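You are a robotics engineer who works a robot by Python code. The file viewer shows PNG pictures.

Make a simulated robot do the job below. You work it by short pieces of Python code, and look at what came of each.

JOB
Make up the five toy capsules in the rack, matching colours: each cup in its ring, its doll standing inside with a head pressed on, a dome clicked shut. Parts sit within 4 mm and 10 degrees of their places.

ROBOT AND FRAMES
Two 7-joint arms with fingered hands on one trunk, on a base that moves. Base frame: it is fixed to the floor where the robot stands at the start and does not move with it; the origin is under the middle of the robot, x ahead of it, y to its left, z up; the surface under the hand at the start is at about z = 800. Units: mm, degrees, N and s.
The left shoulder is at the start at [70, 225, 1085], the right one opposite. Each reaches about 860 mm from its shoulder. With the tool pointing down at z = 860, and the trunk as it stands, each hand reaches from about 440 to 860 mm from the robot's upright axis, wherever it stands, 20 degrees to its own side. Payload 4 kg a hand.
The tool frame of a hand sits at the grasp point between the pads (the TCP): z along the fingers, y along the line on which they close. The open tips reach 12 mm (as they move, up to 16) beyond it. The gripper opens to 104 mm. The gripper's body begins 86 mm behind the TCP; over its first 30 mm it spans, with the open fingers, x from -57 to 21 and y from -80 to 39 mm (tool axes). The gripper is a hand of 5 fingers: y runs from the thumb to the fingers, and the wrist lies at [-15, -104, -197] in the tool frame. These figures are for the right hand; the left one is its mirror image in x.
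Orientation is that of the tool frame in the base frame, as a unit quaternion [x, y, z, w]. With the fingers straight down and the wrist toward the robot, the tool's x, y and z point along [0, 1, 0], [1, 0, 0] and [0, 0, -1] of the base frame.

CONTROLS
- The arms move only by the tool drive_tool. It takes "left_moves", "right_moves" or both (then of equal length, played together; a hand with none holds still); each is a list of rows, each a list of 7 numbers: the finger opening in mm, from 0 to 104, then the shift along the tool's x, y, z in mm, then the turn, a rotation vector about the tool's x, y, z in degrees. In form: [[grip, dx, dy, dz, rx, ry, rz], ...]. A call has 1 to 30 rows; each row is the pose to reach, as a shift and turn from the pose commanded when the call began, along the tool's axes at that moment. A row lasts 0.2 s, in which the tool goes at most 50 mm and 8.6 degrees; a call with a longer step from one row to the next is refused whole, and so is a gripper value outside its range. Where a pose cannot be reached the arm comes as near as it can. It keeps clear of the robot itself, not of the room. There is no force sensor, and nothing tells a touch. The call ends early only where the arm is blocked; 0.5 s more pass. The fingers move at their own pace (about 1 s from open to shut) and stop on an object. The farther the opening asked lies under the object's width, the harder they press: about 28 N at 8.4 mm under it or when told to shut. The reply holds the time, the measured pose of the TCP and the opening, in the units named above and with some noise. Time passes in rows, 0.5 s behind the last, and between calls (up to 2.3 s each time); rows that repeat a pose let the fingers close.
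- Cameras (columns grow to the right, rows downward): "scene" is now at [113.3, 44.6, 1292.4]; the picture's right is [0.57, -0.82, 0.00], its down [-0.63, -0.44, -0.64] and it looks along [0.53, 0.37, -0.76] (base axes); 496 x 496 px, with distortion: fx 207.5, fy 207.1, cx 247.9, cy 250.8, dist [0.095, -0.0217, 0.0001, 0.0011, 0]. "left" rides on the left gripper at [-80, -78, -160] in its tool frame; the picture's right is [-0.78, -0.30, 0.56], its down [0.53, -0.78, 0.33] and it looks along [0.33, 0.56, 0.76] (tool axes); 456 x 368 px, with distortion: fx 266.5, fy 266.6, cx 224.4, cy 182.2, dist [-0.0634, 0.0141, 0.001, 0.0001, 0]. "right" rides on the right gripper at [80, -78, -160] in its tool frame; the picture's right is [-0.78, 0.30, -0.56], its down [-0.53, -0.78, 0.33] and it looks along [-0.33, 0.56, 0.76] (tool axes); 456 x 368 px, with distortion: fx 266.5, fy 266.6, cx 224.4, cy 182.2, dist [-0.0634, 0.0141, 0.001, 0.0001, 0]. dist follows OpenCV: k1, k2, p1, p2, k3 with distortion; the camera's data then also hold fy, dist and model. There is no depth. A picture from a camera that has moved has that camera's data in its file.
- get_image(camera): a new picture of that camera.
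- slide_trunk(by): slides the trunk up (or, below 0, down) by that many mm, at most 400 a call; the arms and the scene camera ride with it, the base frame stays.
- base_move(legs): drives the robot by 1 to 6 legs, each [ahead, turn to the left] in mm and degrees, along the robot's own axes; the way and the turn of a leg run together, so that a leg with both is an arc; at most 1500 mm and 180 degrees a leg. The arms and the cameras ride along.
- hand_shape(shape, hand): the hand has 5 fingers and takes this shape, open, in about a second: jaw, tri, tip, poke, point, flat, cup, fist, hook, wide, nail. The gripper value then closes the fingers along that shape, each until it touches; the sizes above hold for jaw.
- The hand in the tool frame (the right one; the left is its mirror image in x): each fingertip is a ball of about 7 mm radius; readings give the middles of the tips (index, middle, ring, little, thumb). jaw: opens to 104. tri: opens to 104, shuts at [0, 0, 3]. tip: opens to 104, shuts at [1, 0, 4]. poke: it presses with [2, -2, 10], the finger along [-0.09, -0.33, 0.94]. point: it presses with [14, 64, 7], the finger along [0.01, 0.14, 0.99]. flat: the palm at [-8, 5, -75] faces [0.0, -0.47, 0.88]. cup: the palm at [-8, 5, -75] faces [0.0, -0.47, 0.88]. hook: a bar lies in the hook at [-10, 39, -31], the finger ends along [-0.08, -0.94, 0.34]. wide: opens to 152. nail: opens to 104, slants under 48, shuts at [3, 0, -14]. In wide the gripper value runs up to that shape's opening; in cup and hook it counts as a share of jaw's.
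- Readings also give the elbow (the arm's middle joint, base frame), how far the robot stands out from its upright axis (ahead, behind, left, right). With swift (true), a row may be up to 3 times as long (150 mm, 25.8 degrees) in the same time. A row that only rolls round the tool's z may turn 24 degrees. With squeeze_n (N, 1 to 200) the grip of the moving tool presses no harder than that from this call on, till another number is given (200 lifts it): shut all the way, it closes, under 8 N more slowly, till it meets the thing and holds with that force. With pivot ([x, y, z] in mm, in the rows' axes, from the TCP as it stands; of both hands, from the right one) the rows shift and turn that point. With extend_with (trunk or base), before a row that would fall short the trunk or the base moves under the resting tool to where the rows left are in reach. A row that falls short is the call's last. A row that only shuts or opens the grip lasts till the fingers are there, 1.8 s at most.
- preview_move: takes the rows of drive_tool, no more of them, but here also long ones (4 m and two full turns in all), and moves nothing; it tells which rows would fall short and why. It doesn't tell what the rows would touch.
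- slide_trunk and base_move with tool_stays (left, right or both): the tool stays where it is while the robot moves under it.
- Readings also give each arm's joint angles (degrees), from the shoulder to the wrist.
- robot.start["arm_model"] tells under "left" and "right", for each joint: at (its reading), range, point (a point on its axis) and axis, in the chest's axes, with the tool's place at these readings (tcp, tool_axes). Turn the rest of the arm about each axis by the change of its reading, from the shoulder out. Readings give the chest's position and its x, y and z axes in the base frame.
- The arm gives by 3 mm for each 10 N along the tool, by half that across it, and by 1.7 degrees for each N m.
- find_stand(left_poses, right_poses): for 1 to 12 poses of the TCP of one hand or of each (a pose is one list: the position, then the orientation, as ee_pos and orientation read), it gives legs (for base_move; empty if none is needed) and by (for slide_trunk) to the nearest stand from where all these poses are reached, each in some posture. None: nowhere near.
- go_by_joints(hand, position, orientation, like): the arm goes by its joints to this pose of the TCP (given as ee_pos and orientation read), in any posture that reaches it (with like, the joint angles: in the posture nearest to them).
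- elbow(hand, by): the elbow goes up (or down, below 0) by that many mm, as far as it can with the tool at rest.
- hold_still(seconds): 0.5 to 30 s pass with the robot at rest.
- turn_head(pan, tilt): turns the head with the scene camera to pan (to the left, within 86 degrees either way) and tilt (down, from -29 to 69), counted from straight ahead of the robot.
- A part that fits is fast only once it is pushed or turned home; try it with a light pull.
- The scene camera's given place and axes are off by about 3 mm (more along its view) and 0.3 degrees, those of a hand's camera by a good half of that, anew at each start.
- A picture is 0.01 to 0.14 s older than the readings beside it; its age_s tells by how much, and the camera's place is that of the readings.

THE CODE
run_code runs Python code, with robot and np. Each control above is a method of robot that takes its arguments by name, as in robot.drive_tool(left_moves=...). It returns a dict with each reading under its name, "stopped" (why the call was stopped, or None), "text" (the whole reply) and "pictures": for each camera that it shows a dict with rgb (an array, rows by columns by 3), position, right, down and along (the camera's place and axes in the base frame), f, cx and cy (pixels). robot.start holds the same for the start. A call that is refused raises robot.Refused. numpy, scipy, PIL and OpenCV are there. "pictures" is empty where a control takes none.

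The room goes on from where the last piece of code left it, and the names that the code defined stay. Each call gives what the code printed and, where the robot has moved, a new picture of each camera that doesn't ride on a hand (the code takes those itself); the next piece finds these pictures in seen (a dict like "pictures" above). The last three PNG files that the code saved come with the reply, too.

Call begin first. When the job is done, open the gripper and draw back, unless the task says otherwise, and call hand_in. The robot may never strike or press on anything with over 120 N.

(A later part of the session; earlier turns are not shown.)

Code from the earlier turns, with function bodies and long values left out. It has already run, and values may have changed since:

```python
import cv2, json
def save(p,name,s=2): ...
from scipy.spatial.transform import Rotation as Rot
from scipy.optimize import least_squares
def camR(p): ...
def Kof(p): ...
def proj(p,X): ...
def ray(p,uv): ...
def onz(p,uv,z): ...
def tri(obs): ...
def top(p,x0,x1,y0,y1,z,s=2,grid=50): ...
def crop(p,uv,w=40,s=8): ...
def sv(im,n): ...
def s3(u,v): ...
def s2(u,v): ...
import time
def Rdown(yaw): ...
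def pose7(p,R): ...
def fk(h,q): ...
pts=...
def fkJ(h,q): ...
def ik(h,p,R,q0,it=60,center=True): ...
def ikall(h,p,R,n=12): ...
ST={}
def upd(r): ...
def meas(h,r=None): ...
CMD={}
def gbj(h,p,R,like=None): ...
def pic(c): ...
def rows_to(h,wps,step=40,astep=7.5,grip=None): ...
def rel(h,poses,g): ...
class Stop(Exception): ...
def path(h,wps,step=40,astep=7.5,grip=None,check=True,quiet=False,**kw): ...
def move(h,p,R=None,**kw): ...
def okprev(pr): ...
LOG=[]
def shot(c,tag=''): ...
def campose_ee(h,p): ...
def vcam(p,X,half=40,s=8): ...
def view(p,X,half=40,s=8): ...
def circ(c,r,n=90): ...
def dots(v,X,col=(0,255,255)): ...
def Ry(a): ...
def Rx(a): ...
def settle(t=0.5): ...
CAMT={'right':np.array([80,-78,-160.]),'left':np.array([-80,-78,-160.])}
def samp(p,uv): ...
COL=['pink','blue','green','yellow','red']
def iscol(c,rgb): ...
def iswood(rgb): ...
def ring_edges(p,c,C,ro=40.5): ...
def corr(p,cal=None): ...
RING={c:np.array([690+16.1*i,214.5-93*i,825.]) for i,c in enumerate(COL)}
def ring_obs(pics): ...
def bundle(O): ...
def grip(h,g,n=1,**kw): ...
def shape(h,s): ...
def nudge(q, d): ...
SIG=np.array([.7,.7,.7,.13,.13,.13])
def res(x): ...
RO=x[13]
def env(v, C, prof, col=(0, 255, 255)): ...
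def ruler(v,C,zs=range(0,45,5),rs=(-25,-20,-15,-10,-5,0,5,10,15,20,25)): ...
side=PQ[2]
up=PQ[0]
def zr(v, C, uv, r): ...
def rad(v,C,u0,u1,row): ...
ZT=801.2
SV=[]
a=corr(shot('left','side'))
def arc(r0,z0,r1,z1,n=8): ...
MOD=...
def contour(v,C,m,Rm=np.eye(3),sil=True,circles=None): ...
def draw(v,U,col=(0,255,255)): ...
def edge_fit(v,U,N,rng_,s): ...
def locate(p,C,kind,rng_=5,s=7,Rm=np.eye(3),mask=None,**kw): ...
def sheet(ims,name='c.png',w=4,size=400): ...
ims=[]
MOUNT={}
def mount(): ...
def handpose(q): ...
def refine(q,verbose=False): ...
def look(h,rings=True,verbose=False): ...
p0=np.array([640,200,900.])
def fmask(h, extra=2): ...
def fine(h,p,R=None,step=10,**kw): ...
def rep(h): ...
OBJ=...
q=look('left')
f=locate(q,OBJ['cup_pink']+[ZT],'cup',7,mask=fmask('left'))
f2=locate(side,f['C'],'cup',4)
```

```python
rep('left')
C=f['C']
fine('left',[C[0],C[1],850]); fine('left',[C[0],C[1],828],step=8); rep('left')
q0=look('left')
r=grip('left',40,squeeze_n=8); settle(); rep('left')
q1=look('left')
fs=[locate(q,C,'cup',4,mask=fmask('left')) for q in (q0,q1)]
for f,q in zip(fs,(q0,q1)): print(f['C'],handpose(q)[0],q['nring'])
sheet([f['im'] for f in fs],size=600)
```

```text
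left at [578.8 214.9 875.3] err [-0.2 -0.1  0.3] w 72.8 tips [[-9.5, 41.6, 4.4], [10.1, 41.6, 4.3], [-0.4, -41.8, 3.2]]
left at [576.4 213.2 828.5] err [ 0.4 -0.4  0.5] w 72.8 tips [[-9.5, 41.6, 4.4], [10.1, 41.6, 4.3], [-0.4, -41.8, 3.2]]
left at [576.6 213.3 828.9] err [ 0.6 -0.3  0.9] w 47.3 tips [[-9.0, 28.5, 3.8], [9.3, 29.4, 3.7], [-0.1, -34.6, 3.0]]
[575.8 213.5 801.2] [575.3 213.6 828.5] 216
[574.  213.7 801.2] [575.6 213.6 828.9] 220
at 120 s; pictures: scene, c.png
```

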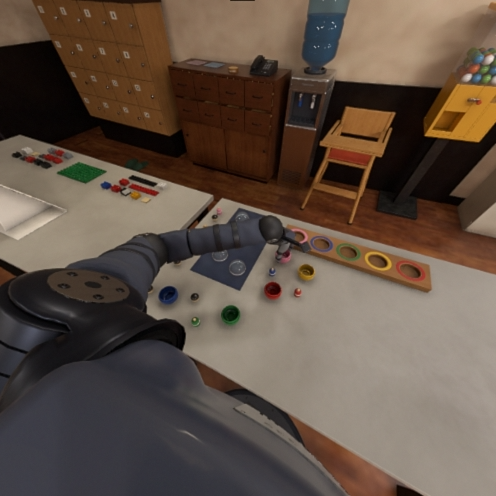

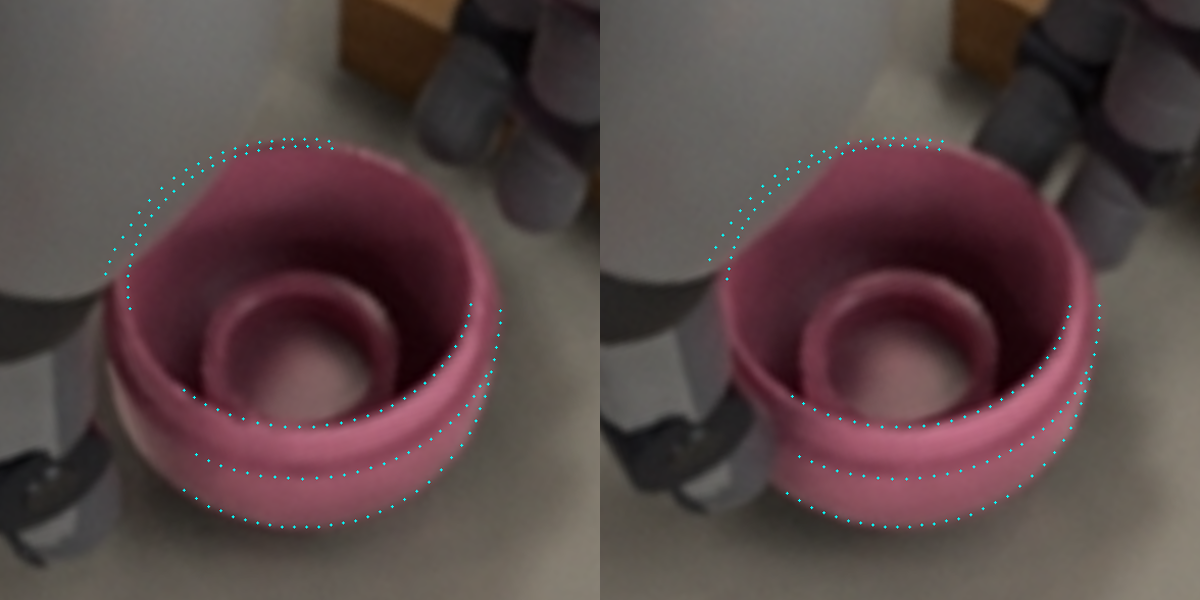

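```python
def inhand(h,q,kind,zb,off=(0,0),rng_=4,**kw):
    # zb: how far the part's underside is below the TCP
    ph,Rh=handpose(q); C=ph+Rh@np.array([off[0],off[1],zb])
    f=locate(q,C,kind,rng_,mask=fmask(h),**kw); f['off']=Rh.T@(f['C']-ph); return f
fine('left',[C[0],C[1],845],step=6); fine('left',[C[0],C[1],875]); rep('left')
P_=RING['pink']
move('left',[P_[0]+1.6,P_[1],875],step=25); fine('left',[P_[0]+1.6,P_[1],860]); settle(); rep('left')
q=look('left',verbose=True); f=inhand('left',q,'cup',27.7,(0,-1.6)); print(f['C'],f['off'],f['score'],P_)
sheet([f['im'],q['rgb']],size=600)
```

```text
left at [575.2 214.1 874. ] err [-0.8  0.5 -1. ] w 47.3 tips [[-9.0, 28.5, 3.8], [9.3, 29.4, 3.7], [-0.1, -34.6, 3.0]]
left at [692.5 213.2 875.7] err [-0.2 -2.5  0.7] rot [0. 0. 0.] w 47.3 q [ 55  30 -52  74  36 -66  35] chest z 1204.5
left at [692.9 212.9 858.6] err [ 0.2 -2.8 -1.4] w 47.3 tips [[-9.0, 28.5, 3.8], [9.3, 29.4, 3.7], [-0.1, -34.6, 3.0]]
   ring fix [1.01, -0.22, -0.47, -0.06, 0.2, -0.08] 239 rms 0.13
[690.8 214.6 831.3] [ 0.1 -1.7 27.7] 0.4126592744465249 [691.1 215.7 821.4]
at 125 s; pictures: scene, c.png
```

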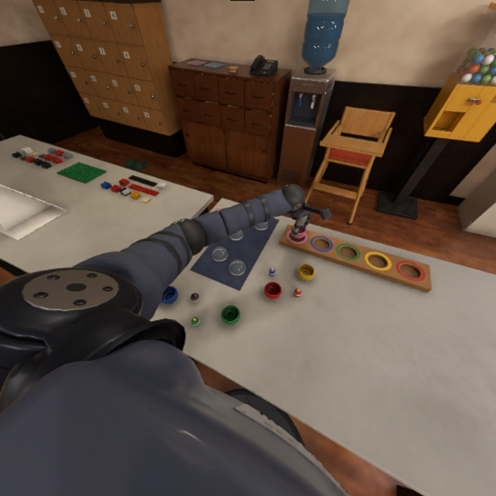

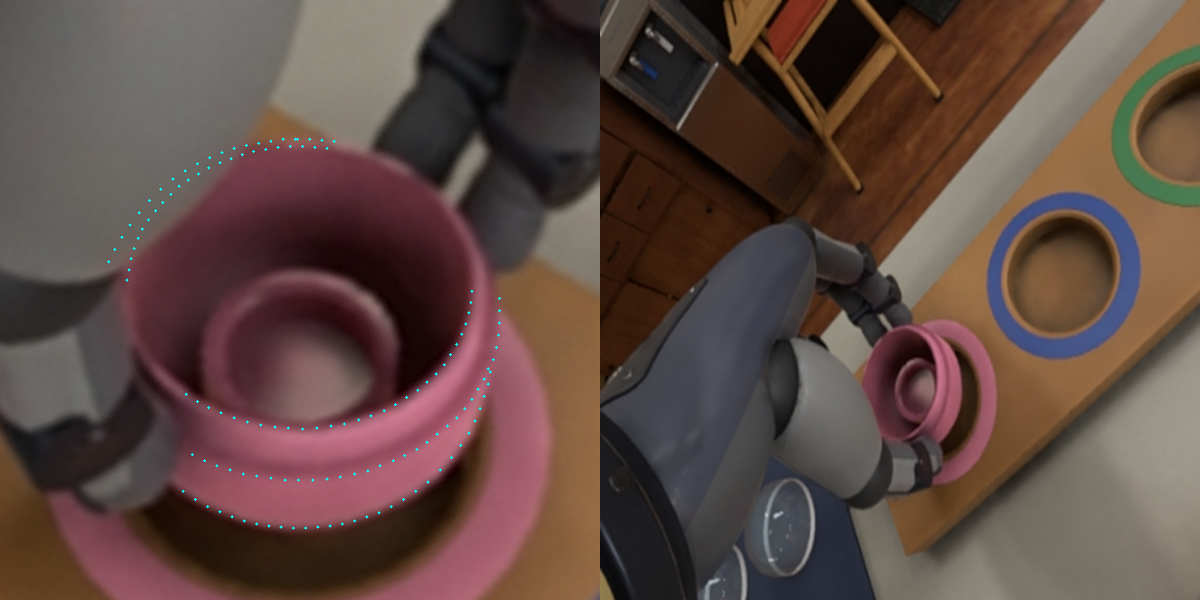

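```python
def shift(h,d,step=6,**kw): return fine(h,CMD[h][0]+np.array(d,float),step=step,**kw)
tgt=np.r_[P_[:2],0]
base=np.array([P_[0]+1.7,P_[1]-0.1,0])
ims=[]
for z in (848,839,836,834):
    fine('left',base+[0,0,z],step=4); settle(); q=look('left'); f=inhand('left',q,'cup',27.7,(0,-1.6))
    print(z,handpose(q)[0],f['C'],f['off'],ST['left_width']); ims.append(f['im'])
sheet(ims)
```

```text
848 [693.3 214.6 848.6] [691.8 214.5 820.9] [-0.  -1.4 27.7] 47.3
839 [692.8 215.3 838.8] [691.2 215.2 811.1] [-0.1 -1.6 27.7] 47.3
836 [693.  215.2 836. ] [691.6 215.2 808.3] [ 0.1 -1.4 27.7] 47.3
834 [693.6 215.4 835.6] [692.  215.5 807.9] [ 0.1 -1.6 27.7] 47.0
at 130 s; pictures: scene, c.png
```

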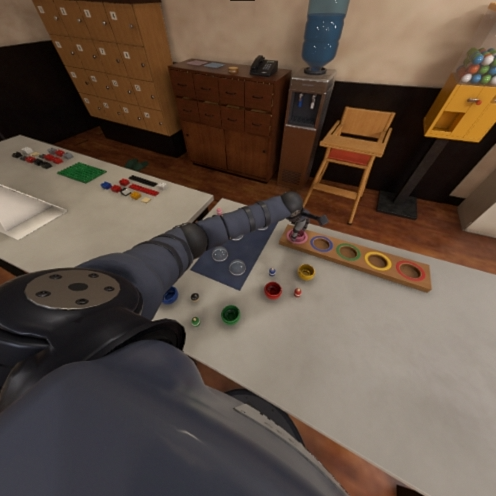

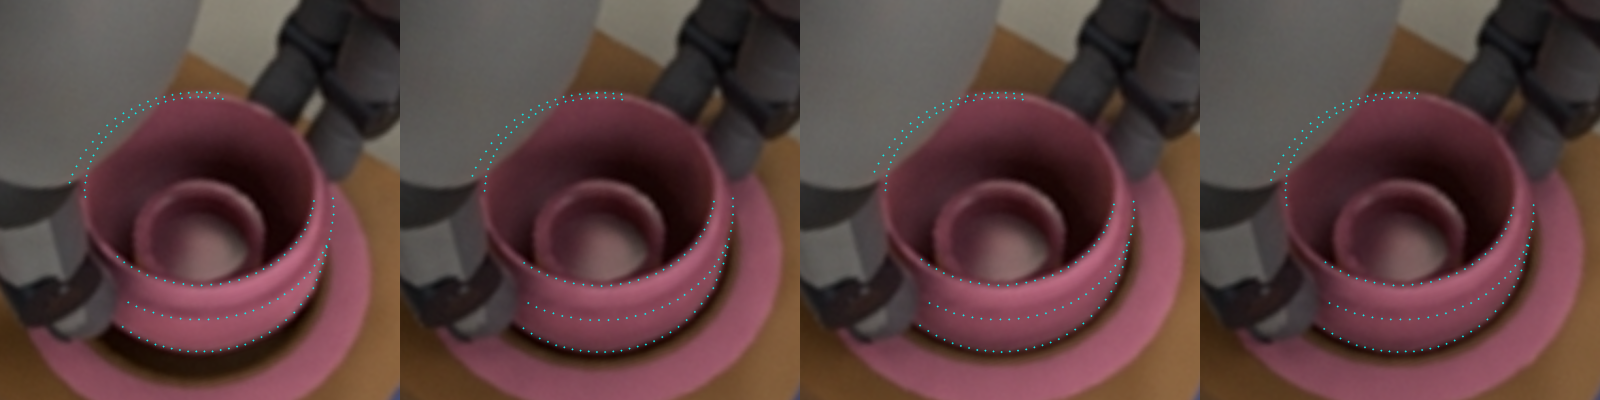

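```python
fine('left',base+[0,0,835.3]); grip('left',68); settle()
fine('left',base+[0,0,850],step=6); fine('left',base+[0,0,885],step=20); settle()
ZC=807.5
q=look('left'); f=locate(q,np.r_[P_[:2],ZC],'cup',4,mask=fmask('left')); print(f['C'],P_)
move('left',[560,215,900],Rdown(0)); settle()
q2=look('left'); f2=locate(q2,np.r_[P_[:2],ZC],'cup',4,mask=fmask('left')); print(f2['C'])
print(tri([(g['v'],g['uv']) for g in (f,f2)]))
f3=locate(q2,OBJ['doll_blue']+[ZT],'doll',6); print(f3['C'])
sheet([f['im'],f2['im'],f3['im']],size=500)
```

```text
[691.9 215.7 807.5] [691.1 215.7 821.4]
left at [558.9 215.5 900.8] err [-1.1  0.5  0.8] rot [ 0.  -0.2  0.2] w 69.2 q [ 44  46 -50 110  34 -78  50] chest z 1205.5
[691.1 216.4 807.5]
(array([692.6, 216.7, 831.7]), [2.1, 2.2])
[492.4 212.  801.2]
at 136 s; pictures: scene, c.png
```

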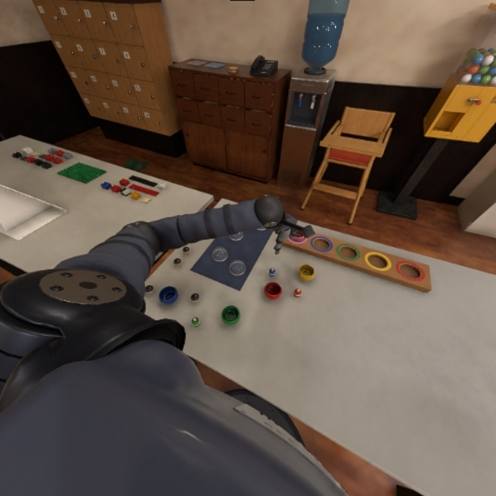

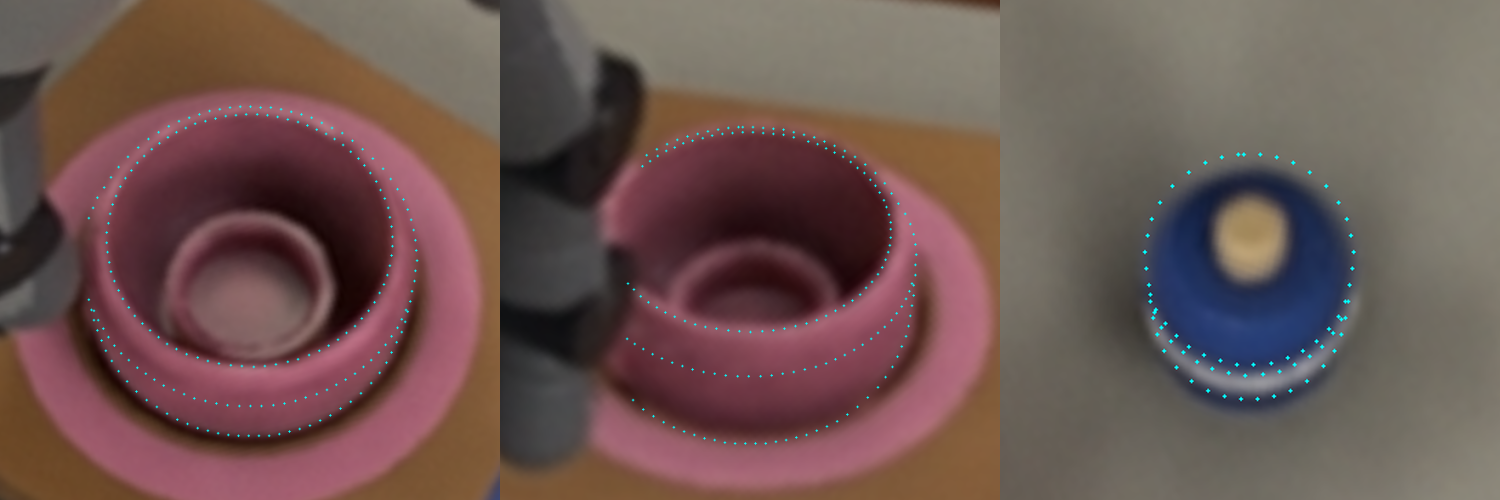

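```python
def chestR():
    return np.array(ST['chest axes']).T
def margin(h,p,R,cz=None,q0=None,head=None):
    c=np.array(ST['chest position'],float); Rc=chestR()
    if head is not None: Rc=Rot.from_euler('z',head,degrees=True).as_matrix()
    if cz: c[2]=cz
    q,e,m,el=ik(h,Rc.T@(np.array(p,float)-c),Rc.T@R,ST[h+'_joint angles'] if q0 is None else q0,50)
    return (m if e<1 else -1),q,Rc@el+c
pts.update(ringB=RING['blue'][:2],ringY=RING['yellow'][:2],dollY=(520,548),h5=(597,565),dollB=(494,211))
for cz in (1110,1205,1300,1380):
    print(cz,'yaw  ',(-90,-60,-30,0,30,60))
    for k in ('cupB','cupG','dollG','h1','h2','ringB','ringG','ringY','dollP'):
        x,y=pts[k]
        print('  %6s'%k,' '.join('%4d'%min(margin('left',[x,y,z],Rdown(yaw),cz)[0] for z in (825,880)) for yaw in (-90,-60,-30,0,30,60)))
```

```text
1110 yaw   (-90, -60, -30, 0, 30, 60)
    cupB   24   18    4   -1   -1   -1
    cupG    4   -1   -1   -1   -1   -1
   dollG    1   -1   -1   -1   -1   -1
      h1   27   19    6    3    1   -1
      h2   17    9   -1   -1   -1   -1
   ringB   -1   42   46   38   24   13
   ringG   -1   29   34   30   21   -1
   ringY   -1   -1   13    8   -1   -1
   dollP   -1   -1   -1   48   46   32
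1205 yaw   (-90, -60, -30, 0, 30, 60)
    cupB   28   20   14    4   -1   -1
    cupG    9    0   -1   -1   -1   -1
   dollG    7    0   -1   -1   -1   -1
      h1   25   22   23   17    7    1
      h2   22   14    5   -1   -1   -1
   ringB   -1   31   43   40   32   18
   ringG   -1    5   30   26   16   -1
   ringY   -1   -1   -1   -1   -1   -1
   dollP   -1   -1   -1   36   50   42
1300 yaw   (-90, -60, -30, 0, 30, 60)
    cupB   23   33   -1   16    9    6
    cupG   20   13    6    2    3    8
   dollG   18   12    6    1   -1    0
      h1   14   38   28   13   18   13
      h2   32   25   16    9    5    5
   ringB   -1   -1   34   34   24   -1
   ringG   -1   -1    5   16   -1   -1
   ringY   -1   -1   -1   -1   -1   -1
   dollP   -1   -1   -1   -1   28   23
1380 yaw   (-90, -60, -30, 0, 30, 60)
    cupB   23   40    6   29   23   20
    cupG   33   26   20   17   18   13
   dollG   31   26   20   16   14   15
      h1   13   39   32   11   22   22
      h2   44   28   29   23   19   20
   ringB   -1   -1   -1   -1   -1   -1
   ringG   -1   -1   -1   -1   -1   -1
   ringY   -1   -1   -1   -1   -1   -1
   dollP   -1   -1   -1   -1   -1   -1
at 136 s; pictures: none, as the robot has not moved
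```

```python
H='left'
def hover(xy,yaw,z,g,zt=915):
    p0,R0=CMD[H]; wps=[]
    if p0[2]<zt-1: wps.append(([p0[0],p0[1],zt],None))
    wps+=[([xy[0],xy[1],max(zt,z)],Rdown(yaw)),([xy[0],xy[1],z+5],None,25)]
    path(H,wps,step=35,astep=6,grip=g,quiet=True); fine(H,[xy[0],xy[1],z]); settle()
    print('hover',meas(H)[0],'w',ST[H+'_width'],'q',np.round(ST[H+'_joint angles']).astype(int),'chest',ST['chest position'][2])
move(H,[420,400,930],Rdown(-20))
hover(OBJ['cup_blue'],-45,875,70)
q=look(H); f=locate(q,OBJ['cup_blue']+[ZT],'cup',8,mask=fmask(H)); print(f['C'],f['score'])
sheet([f['im'],q['rgb']],size=600)
```

```text
left at [421.4 399.5 930.3] err [ 1.4 -0.5  0.3] rot [-0.2  0.1 -0. ] w 69.2 q [ 24 101 -46 121  81 -29   9] chest z 1205.5
hover [228.3 431.5 872.4] w 71.0 q [  61  121 -104  124  132  -29  -83] chest 1205.5
[226.9 431.3 801.2] 0.4061857516987342
at 141 s; pictures: scene, c.png
```

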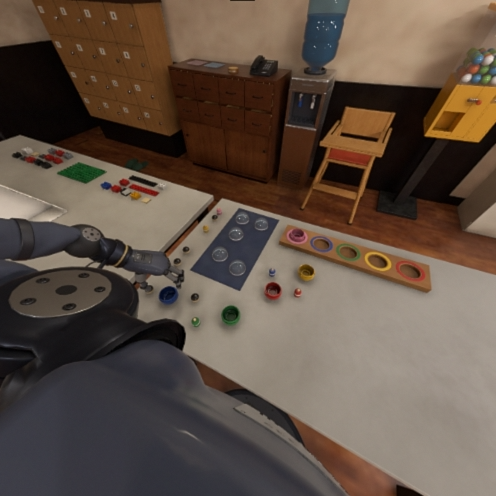

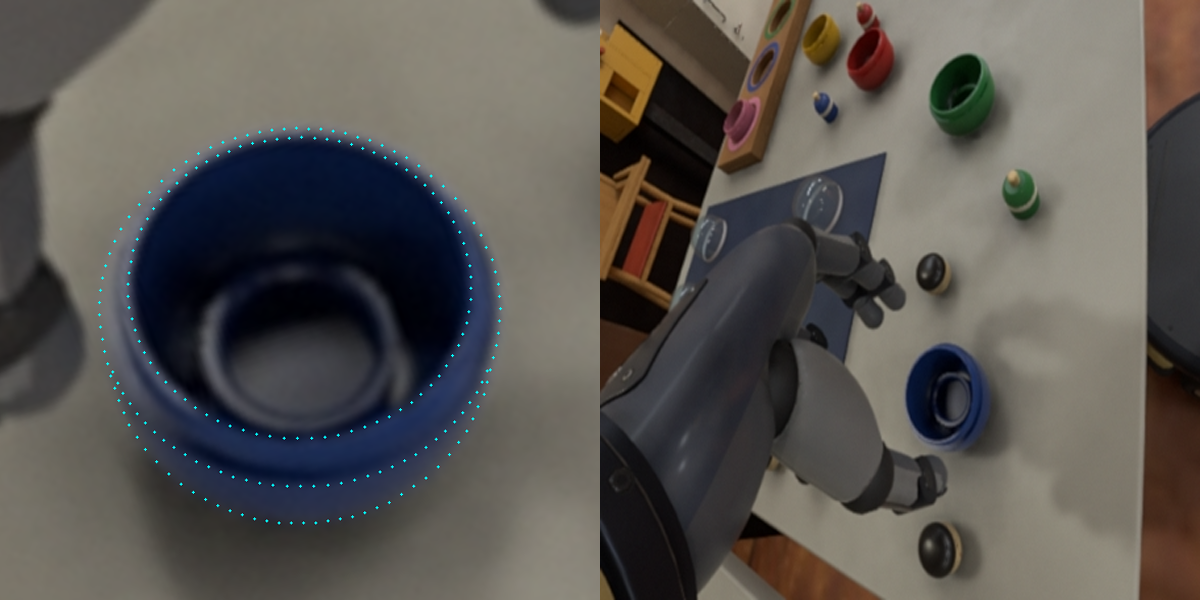

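```python
def grab_cup(C):
    R=CMD[H][1]; p=np.r_[C[:2],0]+R[:,1]*1.0
    fine(H,p+[0,0,850]); settle(); q=look(H); f=locate(q,C,'cup',4,mask=fmask(H)); ph=handpose(q)[0]; print('low look',f['C'],ph)
    e=f['C'][:2]-C[:2]
    if np.linalg.norm(e)>4: raise Stop('cup not where expected')
    p[:2]+=e/2
    fine(H,p+[0,0,828.5],step=8); grip(H,40,squeeze_n=8); settle(); rep(H)
    q=look(H); f=locate(q,np.r_[f['C'][:2],ZT],'cup',4,mask=fmask(H)); ph,Rh=handpose(q); off=Rh.T@(f['C']-ph); print('off',off)
    if not 42<ST[H+'_width']<58: raise Stop('width')
    fine(H,p+[0,0,845],step=6); fine(H,p+[0,0,915],step=20)
    return f['im']
def over_ring(c,yaw,via=(),z=860,zt=915):
    R=Rdown(yaw); b=np.r_[RING[c][:2],0]+R[:,1]*1.6
    path(H,list(via)+[(b+[0,0,zt],R),(b+[0,0,z+10],R,20)],step=30,astep=6,quiet=True); fine(H,b+[0,0,z]); settle(); rep(H)
    q=look(H); f=inhand(H,q,'cup',27.5,(0,-1.6)); print('cup',f['C'],'off',f['off'],'ring',RING[c],q['nring'],np.round(ST[H+'_joint angles']))
    return f
im1=grab_cup(f['C'])
f=over_ring('blue',-15,via=[([430,370,925],Rdown(-25))])
sheet([im1,f['im']],size=600)
```

```text
low look [228.  431.7 801.2] [229.7 430.6 846.7]
left at [227.4 430.1 827.3] err [-0.8 -0.7 -1.2] w 48.2 tips [[-8.6, 29.7, 3.9], [9.4, 31.3, 3.8], [0.5, -34.1, 2.5]]
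off [ 0.8 -0.3 26.3]
left at [709.1 120.9 859.7] err [ 0.3 -0.8 -0.3] w 48.1 tips [[-8.6, 29.7, 3.9], [9.5, 29.7, 4.0], [0.5, -34.1, 2.5]]
cup [709.6 121.6 831.5] off [ 1.2  0.2 27.5] ring [707.2 122.1 821.4] 307 [ 58.  19. -55.  63.  40. -60.  21.]
at 154 s; pictures: scene, c.png
```

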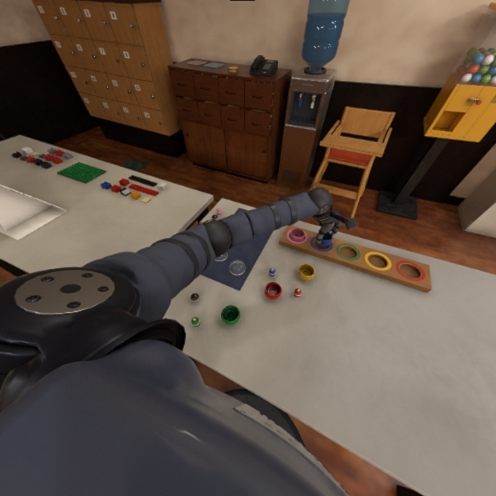

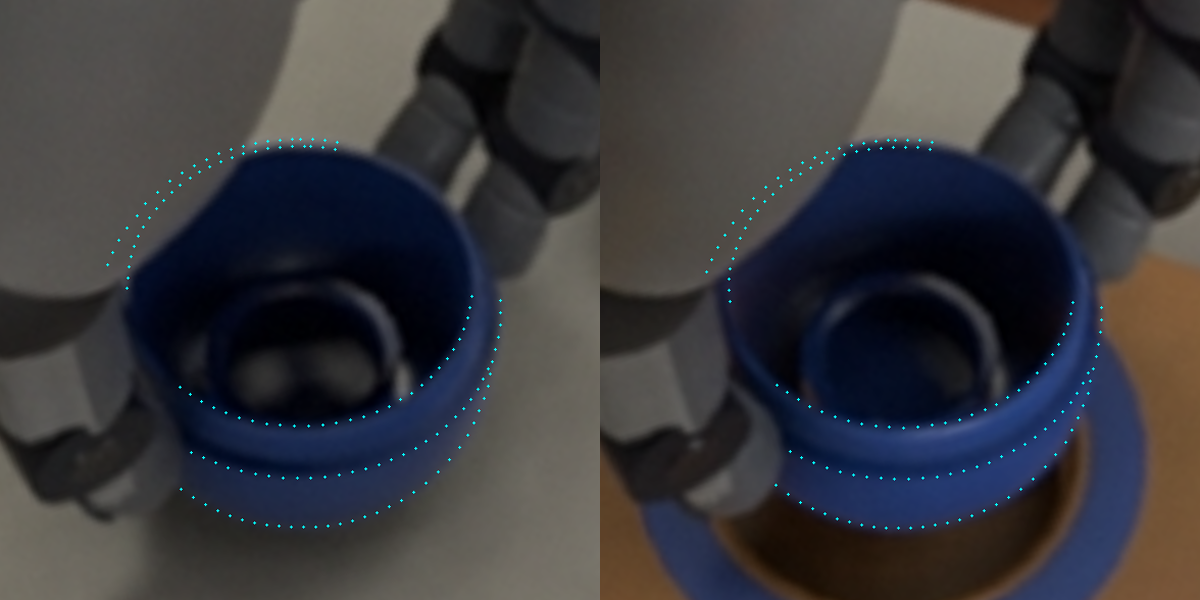

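```python
def ray_tool(f,q):
    ph,Rh=handpose(q); o=Rh.T@(q['position']-ph); d=Rh.T@ray(f['v'],f['uv'])[0]; return o,d
def off_at(f,q,zb):
    o,d=ray_tool(f,q); z=zb-f['zref']; X=o+d*(z-o[2])/d[2]; return np.r_[X[:2],zb]
def zb_from_x(f,q,x=0.2):
    o,d=ray_tool(f,q); X=o+d*(x-o[0])/d[0]; return X[2]+f['zref']
def seat_cup(c,zb):
    q=look(H); f=inhand(H,q,'cup',zb,(0,-1)); off=f['off']; R=CMD[H][1]; print('off',off,'zb by x',zb_from_x(f,q))
    b=np.r_[RING[c][:2],0]-R@np.r_[off[:2],0]
    fine(H,b+[0,0,820+zb],step=4); settle(); q=look(H); f=inhand(H,q,'cup',zb,off); e=(RING[c]-f['C'])*[1,1,0]; print('err',e)
    if np.linalg.norm(e)>3: raise Stop('off centre')
    b+=e*0.5
    fine(H,b+[0,0,810+zb],step=4); fine(H,b+[0,0,807.2+zb],step=2); settle()
    q=look(H); f=inhand(H,q,'cup',zb,off); print('down',f['C'],f['off'])
    if f['C'][2]>809.5: raise Stop('not down')
    grip(H,68); settle(); fine(H,b+[0,0,850],step=6); fine(H,b+[0,0,885],step=20); settle()
    q=look(H); g=locate(q,np.r_[RING[c][:2],ZC],'cup',4,mask=fmask(H)); print('seated',g['C'],g['C']-RING[c],g['score'])
    return [f['im'],g['im']]
sheet(seat_cup('blue',25.7),size=500)
```

```text
off [ 0.5 -0.8 25.7] zb by x 25.192465908687808
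err [ 0.1 -0.2  0. ]
down [707.  121.9 808.5] [ 0.8 -0.6 25.7]
seated [706.9 122.6 807.5] [ -0.3   0.6 -13.9] 0.4170537785801163
at 162 s; pictures: scene, c.png
```

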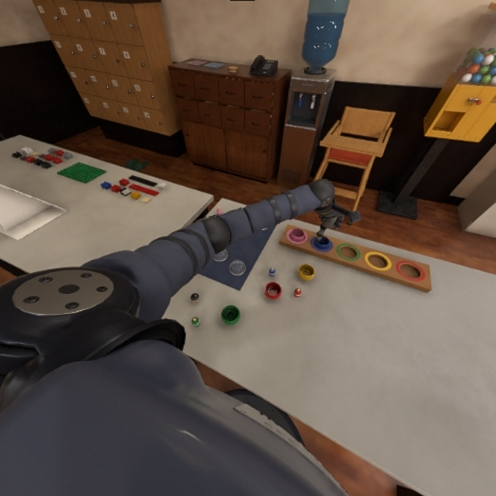

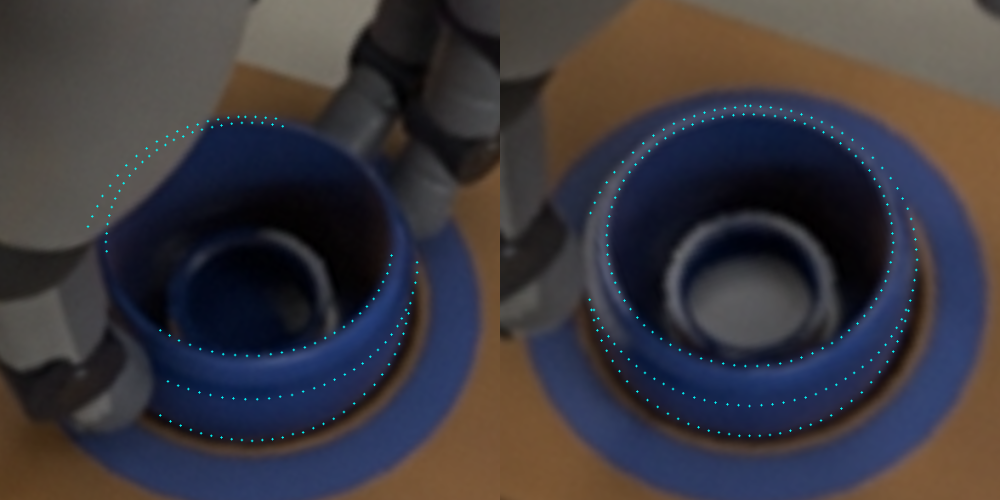

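```python
def trunk(z):
    by=z-ST['chest position'][2]
    r=upd(robot.slide_trunk(by=float(by)))
    for h in CMD: CMD[h]=(CMD[h][0]+[0,0,by],CMD[h][1])
    print('trunk',r['chest position'],[meas(h)[0]-CMD[h][0] for h in ('left','right')])
move(H,[520,240,920],Rdown(-25))
trunk(1320)
hover(OBJ['cup_green'],-55,875,70,zt=930)
q=look(H); f=locate(q,OBJ['cup_green']+[ZT],'cup',8,mask=fmask(H)); print(f['C'],f['score'])
sheet([f['im'],q['rgb']],size=600)
```

```text
left at [522.2 239.8 918.7] err [ 2.2 -0.2 -1.3] rot [-0.  -0.4 -0.2] w 68.3 q [ 41  58 -46 114  55 -64  21] chest z 1205.8
trunk [0.5, -1.1, 1318.1] [array([ 3.2, -1. , -2.3]), array([ 2.3, -0.6, -0.1])]
hover [290.4 230.4 873.7] w 69.8 q [  7  77 -59 128  38 -25   7] chest 1318.1
[287.5 232.2 801.2] 0.5109362824915908
at 169 s; pictures: scene, c.png
```

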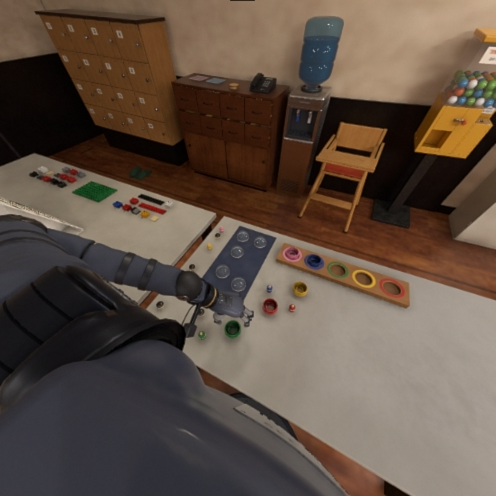

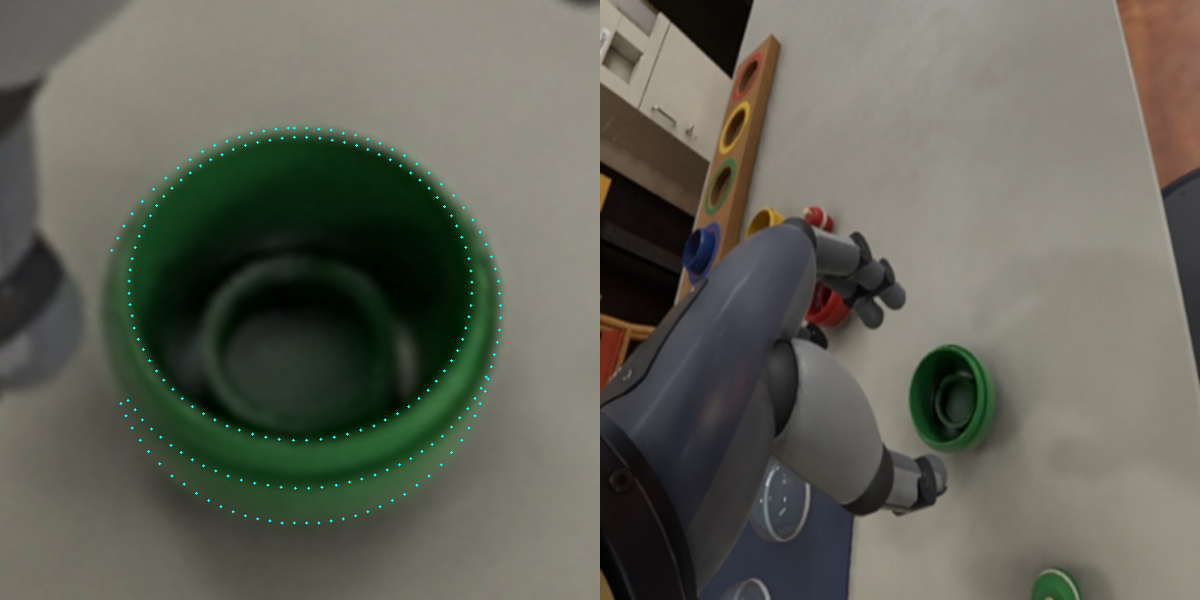

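```python
def sync(h=None,n=4):
    h=h or H; p0,R0=CMD[h]; E=[];W=[]
    for i in range(n):
        fine(h,p0+[0,0,2*((i+1)%2)],check=False); q=corr(shot(h)); pe,Re=meas(h); pc,Rc=handpose(q)
        E+=[pe-CMD[h][0],pc-CMD[h][0]]; W+=[Rot.from_matrix(Re@R0.T).as_rotvec(),Rot.from_matrix(Rc@R0.T).as_rotvec()]
    e=np.mean(E,0); w=np.mean(W,0); print('sync',h,e,np.degrees(w).round(2).tolist(),'sd',np.std(E,0))
    CMD[h]=(CMD[h][0]+e,Rot.from_rotvec(w).as_matrix()@R0); fine(h,p0,R0,check=False)
sync()
im1=grab_cup(f['C'])
move(H,[480,200,1040],Rdown(-35))
trunk(1190); sync()
f=over_ring('green',-25)
sheet([im1,f['im']],size=600)
```

```text
sync left [ 3.6  0.6 -1.1] [0.1, -0.04, 0.04] sd [0.7 1.1 0.8]
low look [287.4 231.1 801.2] [289.5 231.2 850.2]
left at [286.7 229.8 827.9] err [-1.3 -1.  -0.6] w 48.8 tips [[-9.5, 32.1, 4.3], [9.3, 32.4, 4.4], [0.0, -32.9, 2.4]]
off [-0.5  0.8 28. ]
left at [ 479.3  199.1 1042.7] err [-0.7 -0.9  2.7] rot [-0.2  0.2 -0.3] w 48.7 q [ 40  59 -46 122  59 -66  18] chest z 1318.8
trunk [0.5, 0.8, 1191.9] [array([-1.9, -1.6,  3.1]), array([ 1.2,  0. , -0.2])]
sync left [-1.9 -1.   2.7] [-0.14, 0.09, -0.29] sd [0.4 0.4 0.6]
left at [724.7  29.2 860.4] err [-0.1  1.4  0.4] w 48.3 tips [[-8.5, 31.2, 3.5], [9.7, 31.1, 3.4], [1.5, -33.2, 3.3]]
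cup [725.6  28.9 831.3] off [ 0.   0.7 27.5] ring [723.3  28.5 821.4] 294 [ 63.   6. -55.  49.  43. -57.  10.]
at 189 s; pictures: scene, c.png
```

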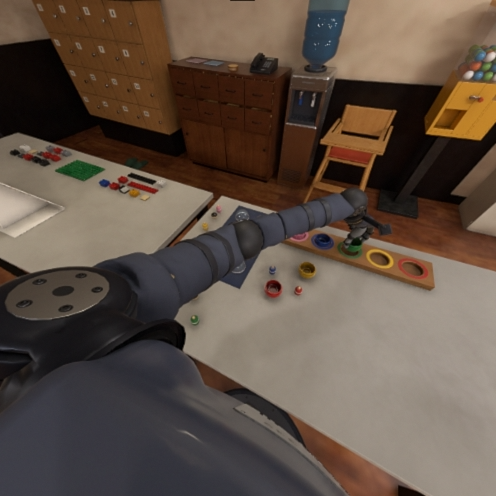

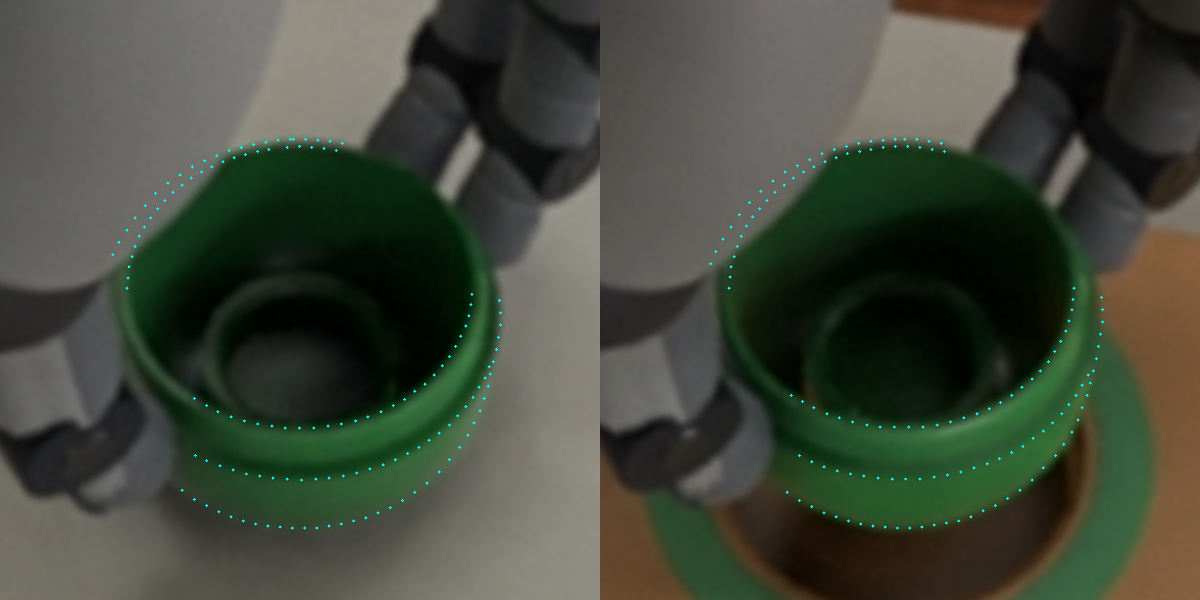

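```python
ims=seat_cup('green',27.7)
move(H,[600,130,915],Rdown(-20))
shape(H,'tip'); grip(H,26)
hover([492.4,212],-15,865,26)
q=look(H); rep(H)
v=view(q,[492.4,212,830],40,7)
sheet(ims+[v['rgb']],size=500)
```

```text
off [ 0.2  0.8 27.7] zb by x 27.664082383709427
err [ 1.2 -0.7  0. ]
down [723.9  28.2 807.6] [-0.5  0.8 27.7]
seated [723.9  28.5 807.5] [  0.6   0.  -13.9] 0.4265308453309912
left at [600.7 129.  913. ] err [ 0.7 -1.  -2. ] rot [-0.1 -0.5  0.2] w 68.6 q [ 52  34 -52  99  42 -75  30] chest z 1192.7
hover [493.6 212.2 863.5] w 28.5 q [ 34  55 -48 121  38 -68  41] chest 1189.6
left at [493.6 212.2 863.5] err [ 1.2  0.2 -1.5] w 28.5 tips [[0.7, 19.5, 3.7], [8.3, -3.7, -47.1], [0.3, -21.0, 3.6]]
at 204 s; pictures: scene, c.png
```

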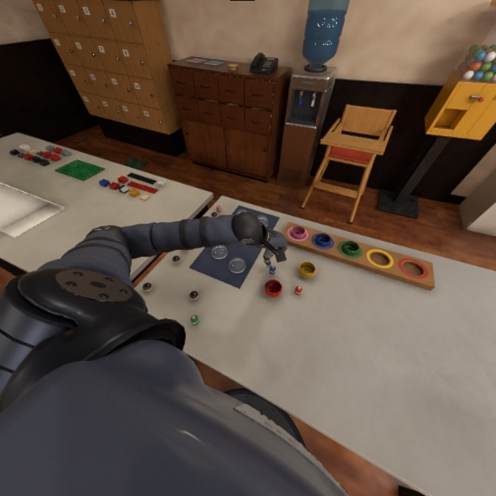

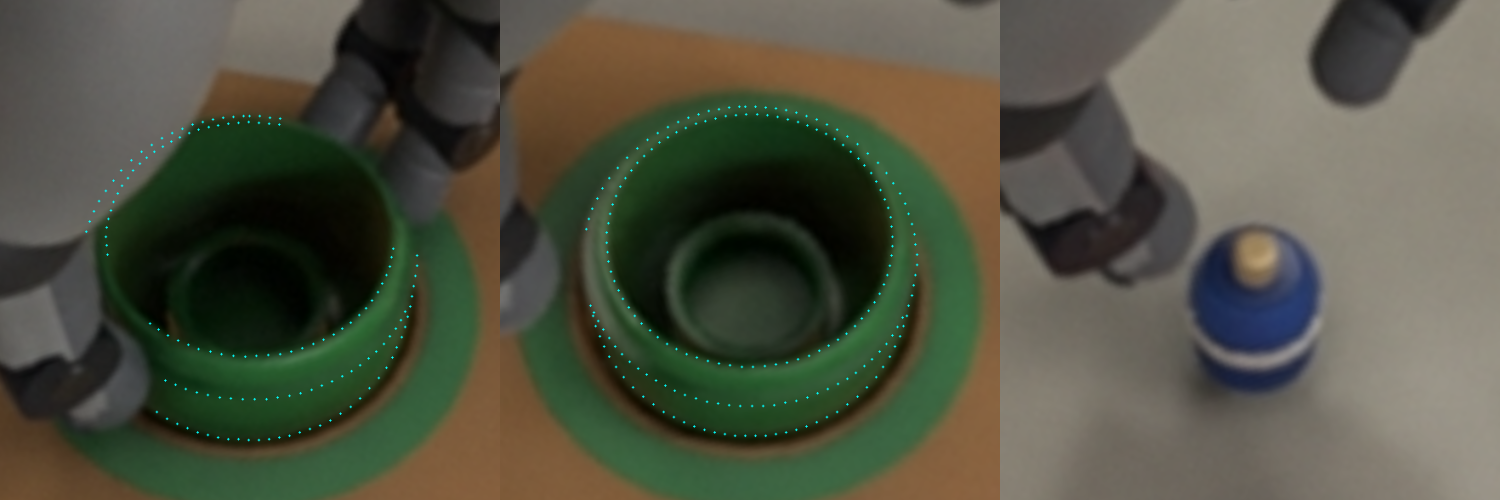

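```python
def sidecam(c,az,tilt=62,lift=60,direct=False):
    R=Rdown(az+56)@Ry(-tilt); p=np.array(c,float)-R@CAMT['right']
    p0,R0=CMD['right']; wps=[]
    if not direct:
        zt=max(p[2]+lift,940)
        if p0[2]<zt: wps.append(([p0[0],p0[1],zt],None))
        wps.append(([p[0],p[1],zt],R))
    wps.append((p,R,20))
    path('right',wps,step=35,astep=7,quiet=True); settle()
    print('right tcp',meas('right')[0],np.round(ST['right_joint angles']),'elbow',ST['right_elbow'])
sidecam([430,5,885],50)
qs=look('right',verbose=True)
ims=[view(qs,[492.4,212,850],45,6)['rgb']]
grip(H,10); settle(); rep(H); ims.append(view(look('right'),[492.4,212,850],45,6)['rgb'])
fine(H,[492.4,212,885]); shape(H,'nail'); grip(H,22); fine(H,[492.4,212,850]); settle(); rep(H)
ims.append(view(look('right'),[492.4,212,850],45,6)['rgb'])
grip(H,7); settle(); rep(H); ims.append(view(look('right'),[492.4,212,850],45,6)['rgb'])
sheet(ims,w=2,size=540); save(qs,'a.png')
```

```text
right tcp [582.6 130.9 877.4] [ 65.  18. -95.  90.   9. -21.  -9.] elbow [359.0, -304.8, 1055.2]
   ring fix [0.3, -0.82, 0.75, -0.11, 0.15, 0.04] 126 rms 0.41
left at [493.7 212.4 863.6] err [ 1.3  0.4 -1.4] w 8.0 tips [[-0.6, 12.0, 4.4], [9.1, -3.8, -47.0], [0.3, -13.0, 2.5]]
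left at [493.5 212.9 849.3] err [ 1.1  0.9 -0.7] w 20.7 tips [[-3.3, 17.8, -13.0], [9.1, -3.8, -47.0], [-1.3, -18.5, -14.2]]
left at [493.5 212.9 849.5] err [ 1.1  0.9 -0.5] w 7.4 tips [[-2.7, 11.1, -13.0], [9.2, -4.2, -47.3], [-1.5, -11.4, -15.0]]
at 219 s; pictures: scene, c.png, a.png
```

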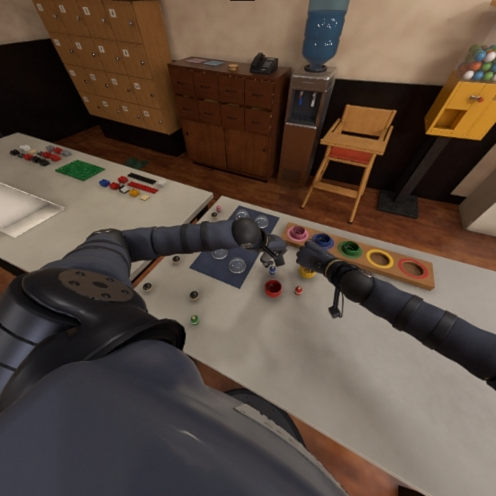

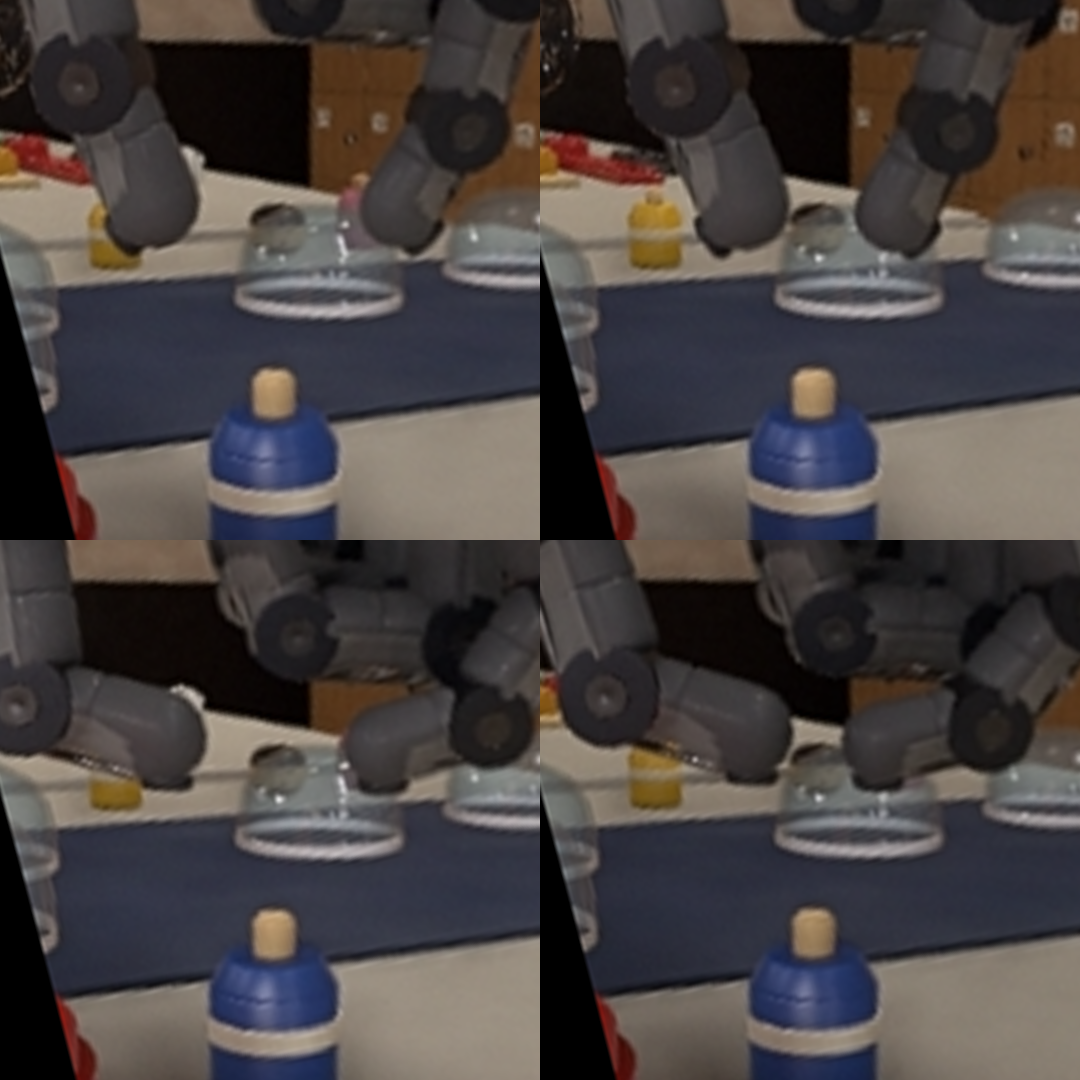

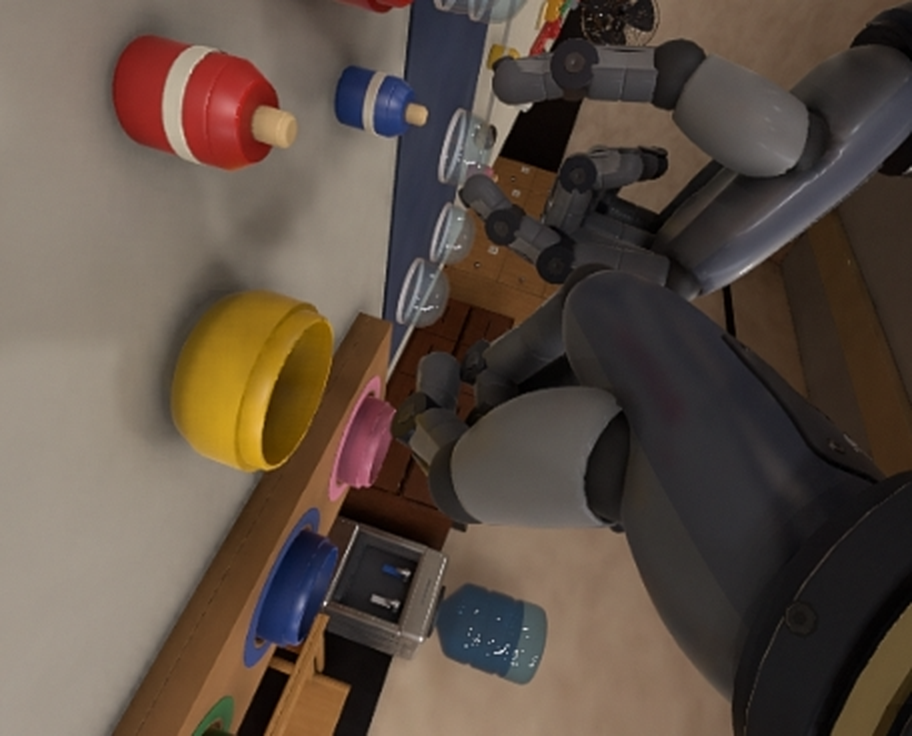

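```python
from scipy.optimize import minimize
# label models: (r0,z0,r1,z1,label), drawn from the bottom up
DOLL=[(10.3,0,10.8,.6,1),(10.8,.6,10.8,11,1),(10.9,11,10.9,15,2),(10.8,15,10.8,20,1),(10.8,20,7.5,25,4),(3.5,25,3.5,31.5,3),(3.5,31.5,2.7,32.3,3)]
hp=arc(12.3,13,0,22.3)
HEADM=[(9,0,12.3,3.2,1),(12.3,3.2,12.3,12.2,1),(12.4,12.2,12.4,13,2)]+[(a_[0],a_[1],b_[0],b_[1],2) for a_,b_ in zip(hp[:-1],hp[1:])]
LAB={'doll':DOLL,'head':HEADM}
def labels(v,C,segs,Rm):
    n=v['n']; M=np.zeros((2*n,2*n),np.uint8)
    for r0,z0,r1,z1,l in segs:
        uv=proj(v,C+np.vstack([circ([0,0,z0],r0,48),circ([0,0,z1],r1,48)])@Rm.T)
        cv2.fillConvexPoly(M,cv2.convexHull(np.round(((uv+.5)*2-.5)*16).astype(np.int32)),l,shift=4)
    return M
def rfit(p,C,kind,rng_=4,Rm=np.eye(3),mask=None,s=6,out=2.0,segs=None,zref=None,half=None):
    m=MOD[kind]; C=np.array(C,float); segs=segs or LAB[kind]; zref=m['zref'] if zref is None else zref
    for it in range(2):
        Xr=C+Rm[:,2]*zref; v=view(p,Xr,(half or m['half'])+2,s); n=v['n']
        px=np.linalg.norm(Xr-p['position'])/266.5*s; sig=px*(1.05 if p['cam']=='left' else 0.6)
        M=labels(v,C,segs,Rm); Ls=[l for l in np.unique(M)]
        B=np.stack([cv2.GaussianBlur(cv2.resize((M==l).astype(np.float32),(n,n),interpolation=cv2.INTER_AREA),(0,0),sig) for l in Ls],-1)
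        ins=cv2.resize((M>0).astype(np.uint8),(n,n),interpolation=cv2.INTER_NEAREST)
        reg=cv2.dilate(ins,cv2.getStructuringElement(cv2.MORPH_ELLIPSE,(int(2*out*s)+1,)*2))>0
        yy,xx=np.nonzero(reg); k=(yy%2==0)&(xx%2==0); U=np.c_[xx[k],yy[k]].astype(float)
        if mask is not None: U=U[mask(v,U)]
        b=B[U[:,1].astype(int),U[:,0].astype(int)]; X=(U-n/2)/(10*s)
        A=np.hstack([b,b*X[:,:1],b*X[:,1:]]); Pi=np.linalg.solve(A.T@A+1e-3*np.eye(A.shape[1]),A.T)
        im=v['rgb'].astype(np.float32); im=(im/255)**1.5*255
        def cost(d):
            Q=(U+d).astype(np.float32)[:,None]; y=cv2.remap(im,Q[...,0],Q[...,1],cv2.INTER_LINEAR,borderMode=cv2.BORDER_REPLICATE)[:,0]
            r=y-A@(Pi@y); y0=y-y.mean(0)
            return np.sqrt((r*r).sum(1)+25).mean()/np.sqrt((y0*y0).sum(1)+25).mean()
        R_=rng_*s if it==0 else s*.6; g=np.arange(-R_,R_+.01,s*.3 if it else s*.5)
        D=np.stack(np.meshgrid(g,g),-1).reshape(-1,2); d=D[np.argmin([cost(d) for d in D])]
        r=minimize(cost,d,method='Nelder-Mead',options=dict(xatol=.1,fatol=1e-5,initial_simplex=[d,d+[1.5,0],d+[0,1.5]])); d=r.x
        uv=proj(v,Xr)+d; C=onz(v,uv,Xr[2])-Rm[:,2]*zref
    M1=cv2.resize(M,(n,n),interpolation=cv2.INTER_NEAREST); e=(M1!=np.roll(M1,1,0))|(M1!=np.roll(M1,1,1)); yy,xx=np.nonzero(e); k=(xx+yy)%3==0
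    im=v['rgb'].copy(); im[np.clip(np.round(yy[k]+d[1]-.5).astype(int),0,n-1),np.clip(np.round(xx[k]+d[0]-.5).astype(int),0,n-1)]=(0,255,255)
    return dict(C=C,score=r.fun,v=v,uv=uv,im=im,zref=zref)
fine(H,[492.4,212,885]); shape(H,'tip'); grip(H,20); sync()
fine(H,[492.4,212,856]); settle()
ql=look(H,verbose=True); qr=look('right')
t0=time.time()
fs=[rfit(q,[492.4,212,ZT],'doll',mask=fmask(H)) for q in (ql,qr,q2,up,side)]
for f in fs: print(f['C'],f['score'])
print(tri([(f['v'],f['uv']) for f in fs[:2]]),time.time()-t0, handpose(ql)[0])
sheet([f['im'] for f in fs],w=5,size=330)
```

```text
sync left [ 0.4 -0.2 -0.6] [-0.22, 0.01, 0.11] sd [0.9 0.8 0.5]
   ring fix [0.26, 0.44, 0.77, -0.04, 0.06, 0.09] 66 rms 0.20
[492.6 210.4 801.2] 0.24414088800654854
[492.3 208.6 801.2] 0.43012809684316494
[492.4 210.5 801.2] 0.3234211148958788
[492.4 209.6 801.2] 0.2534829899374923
[492.4 209.2 801.2] 0.4423333954999838
(array([492.9, 210.5, 820.6]), [0.3, 0.3]) 2.2488040924072266 [492.4 212.5 855.9]
at 227 s; pictures: scene, c.png
```

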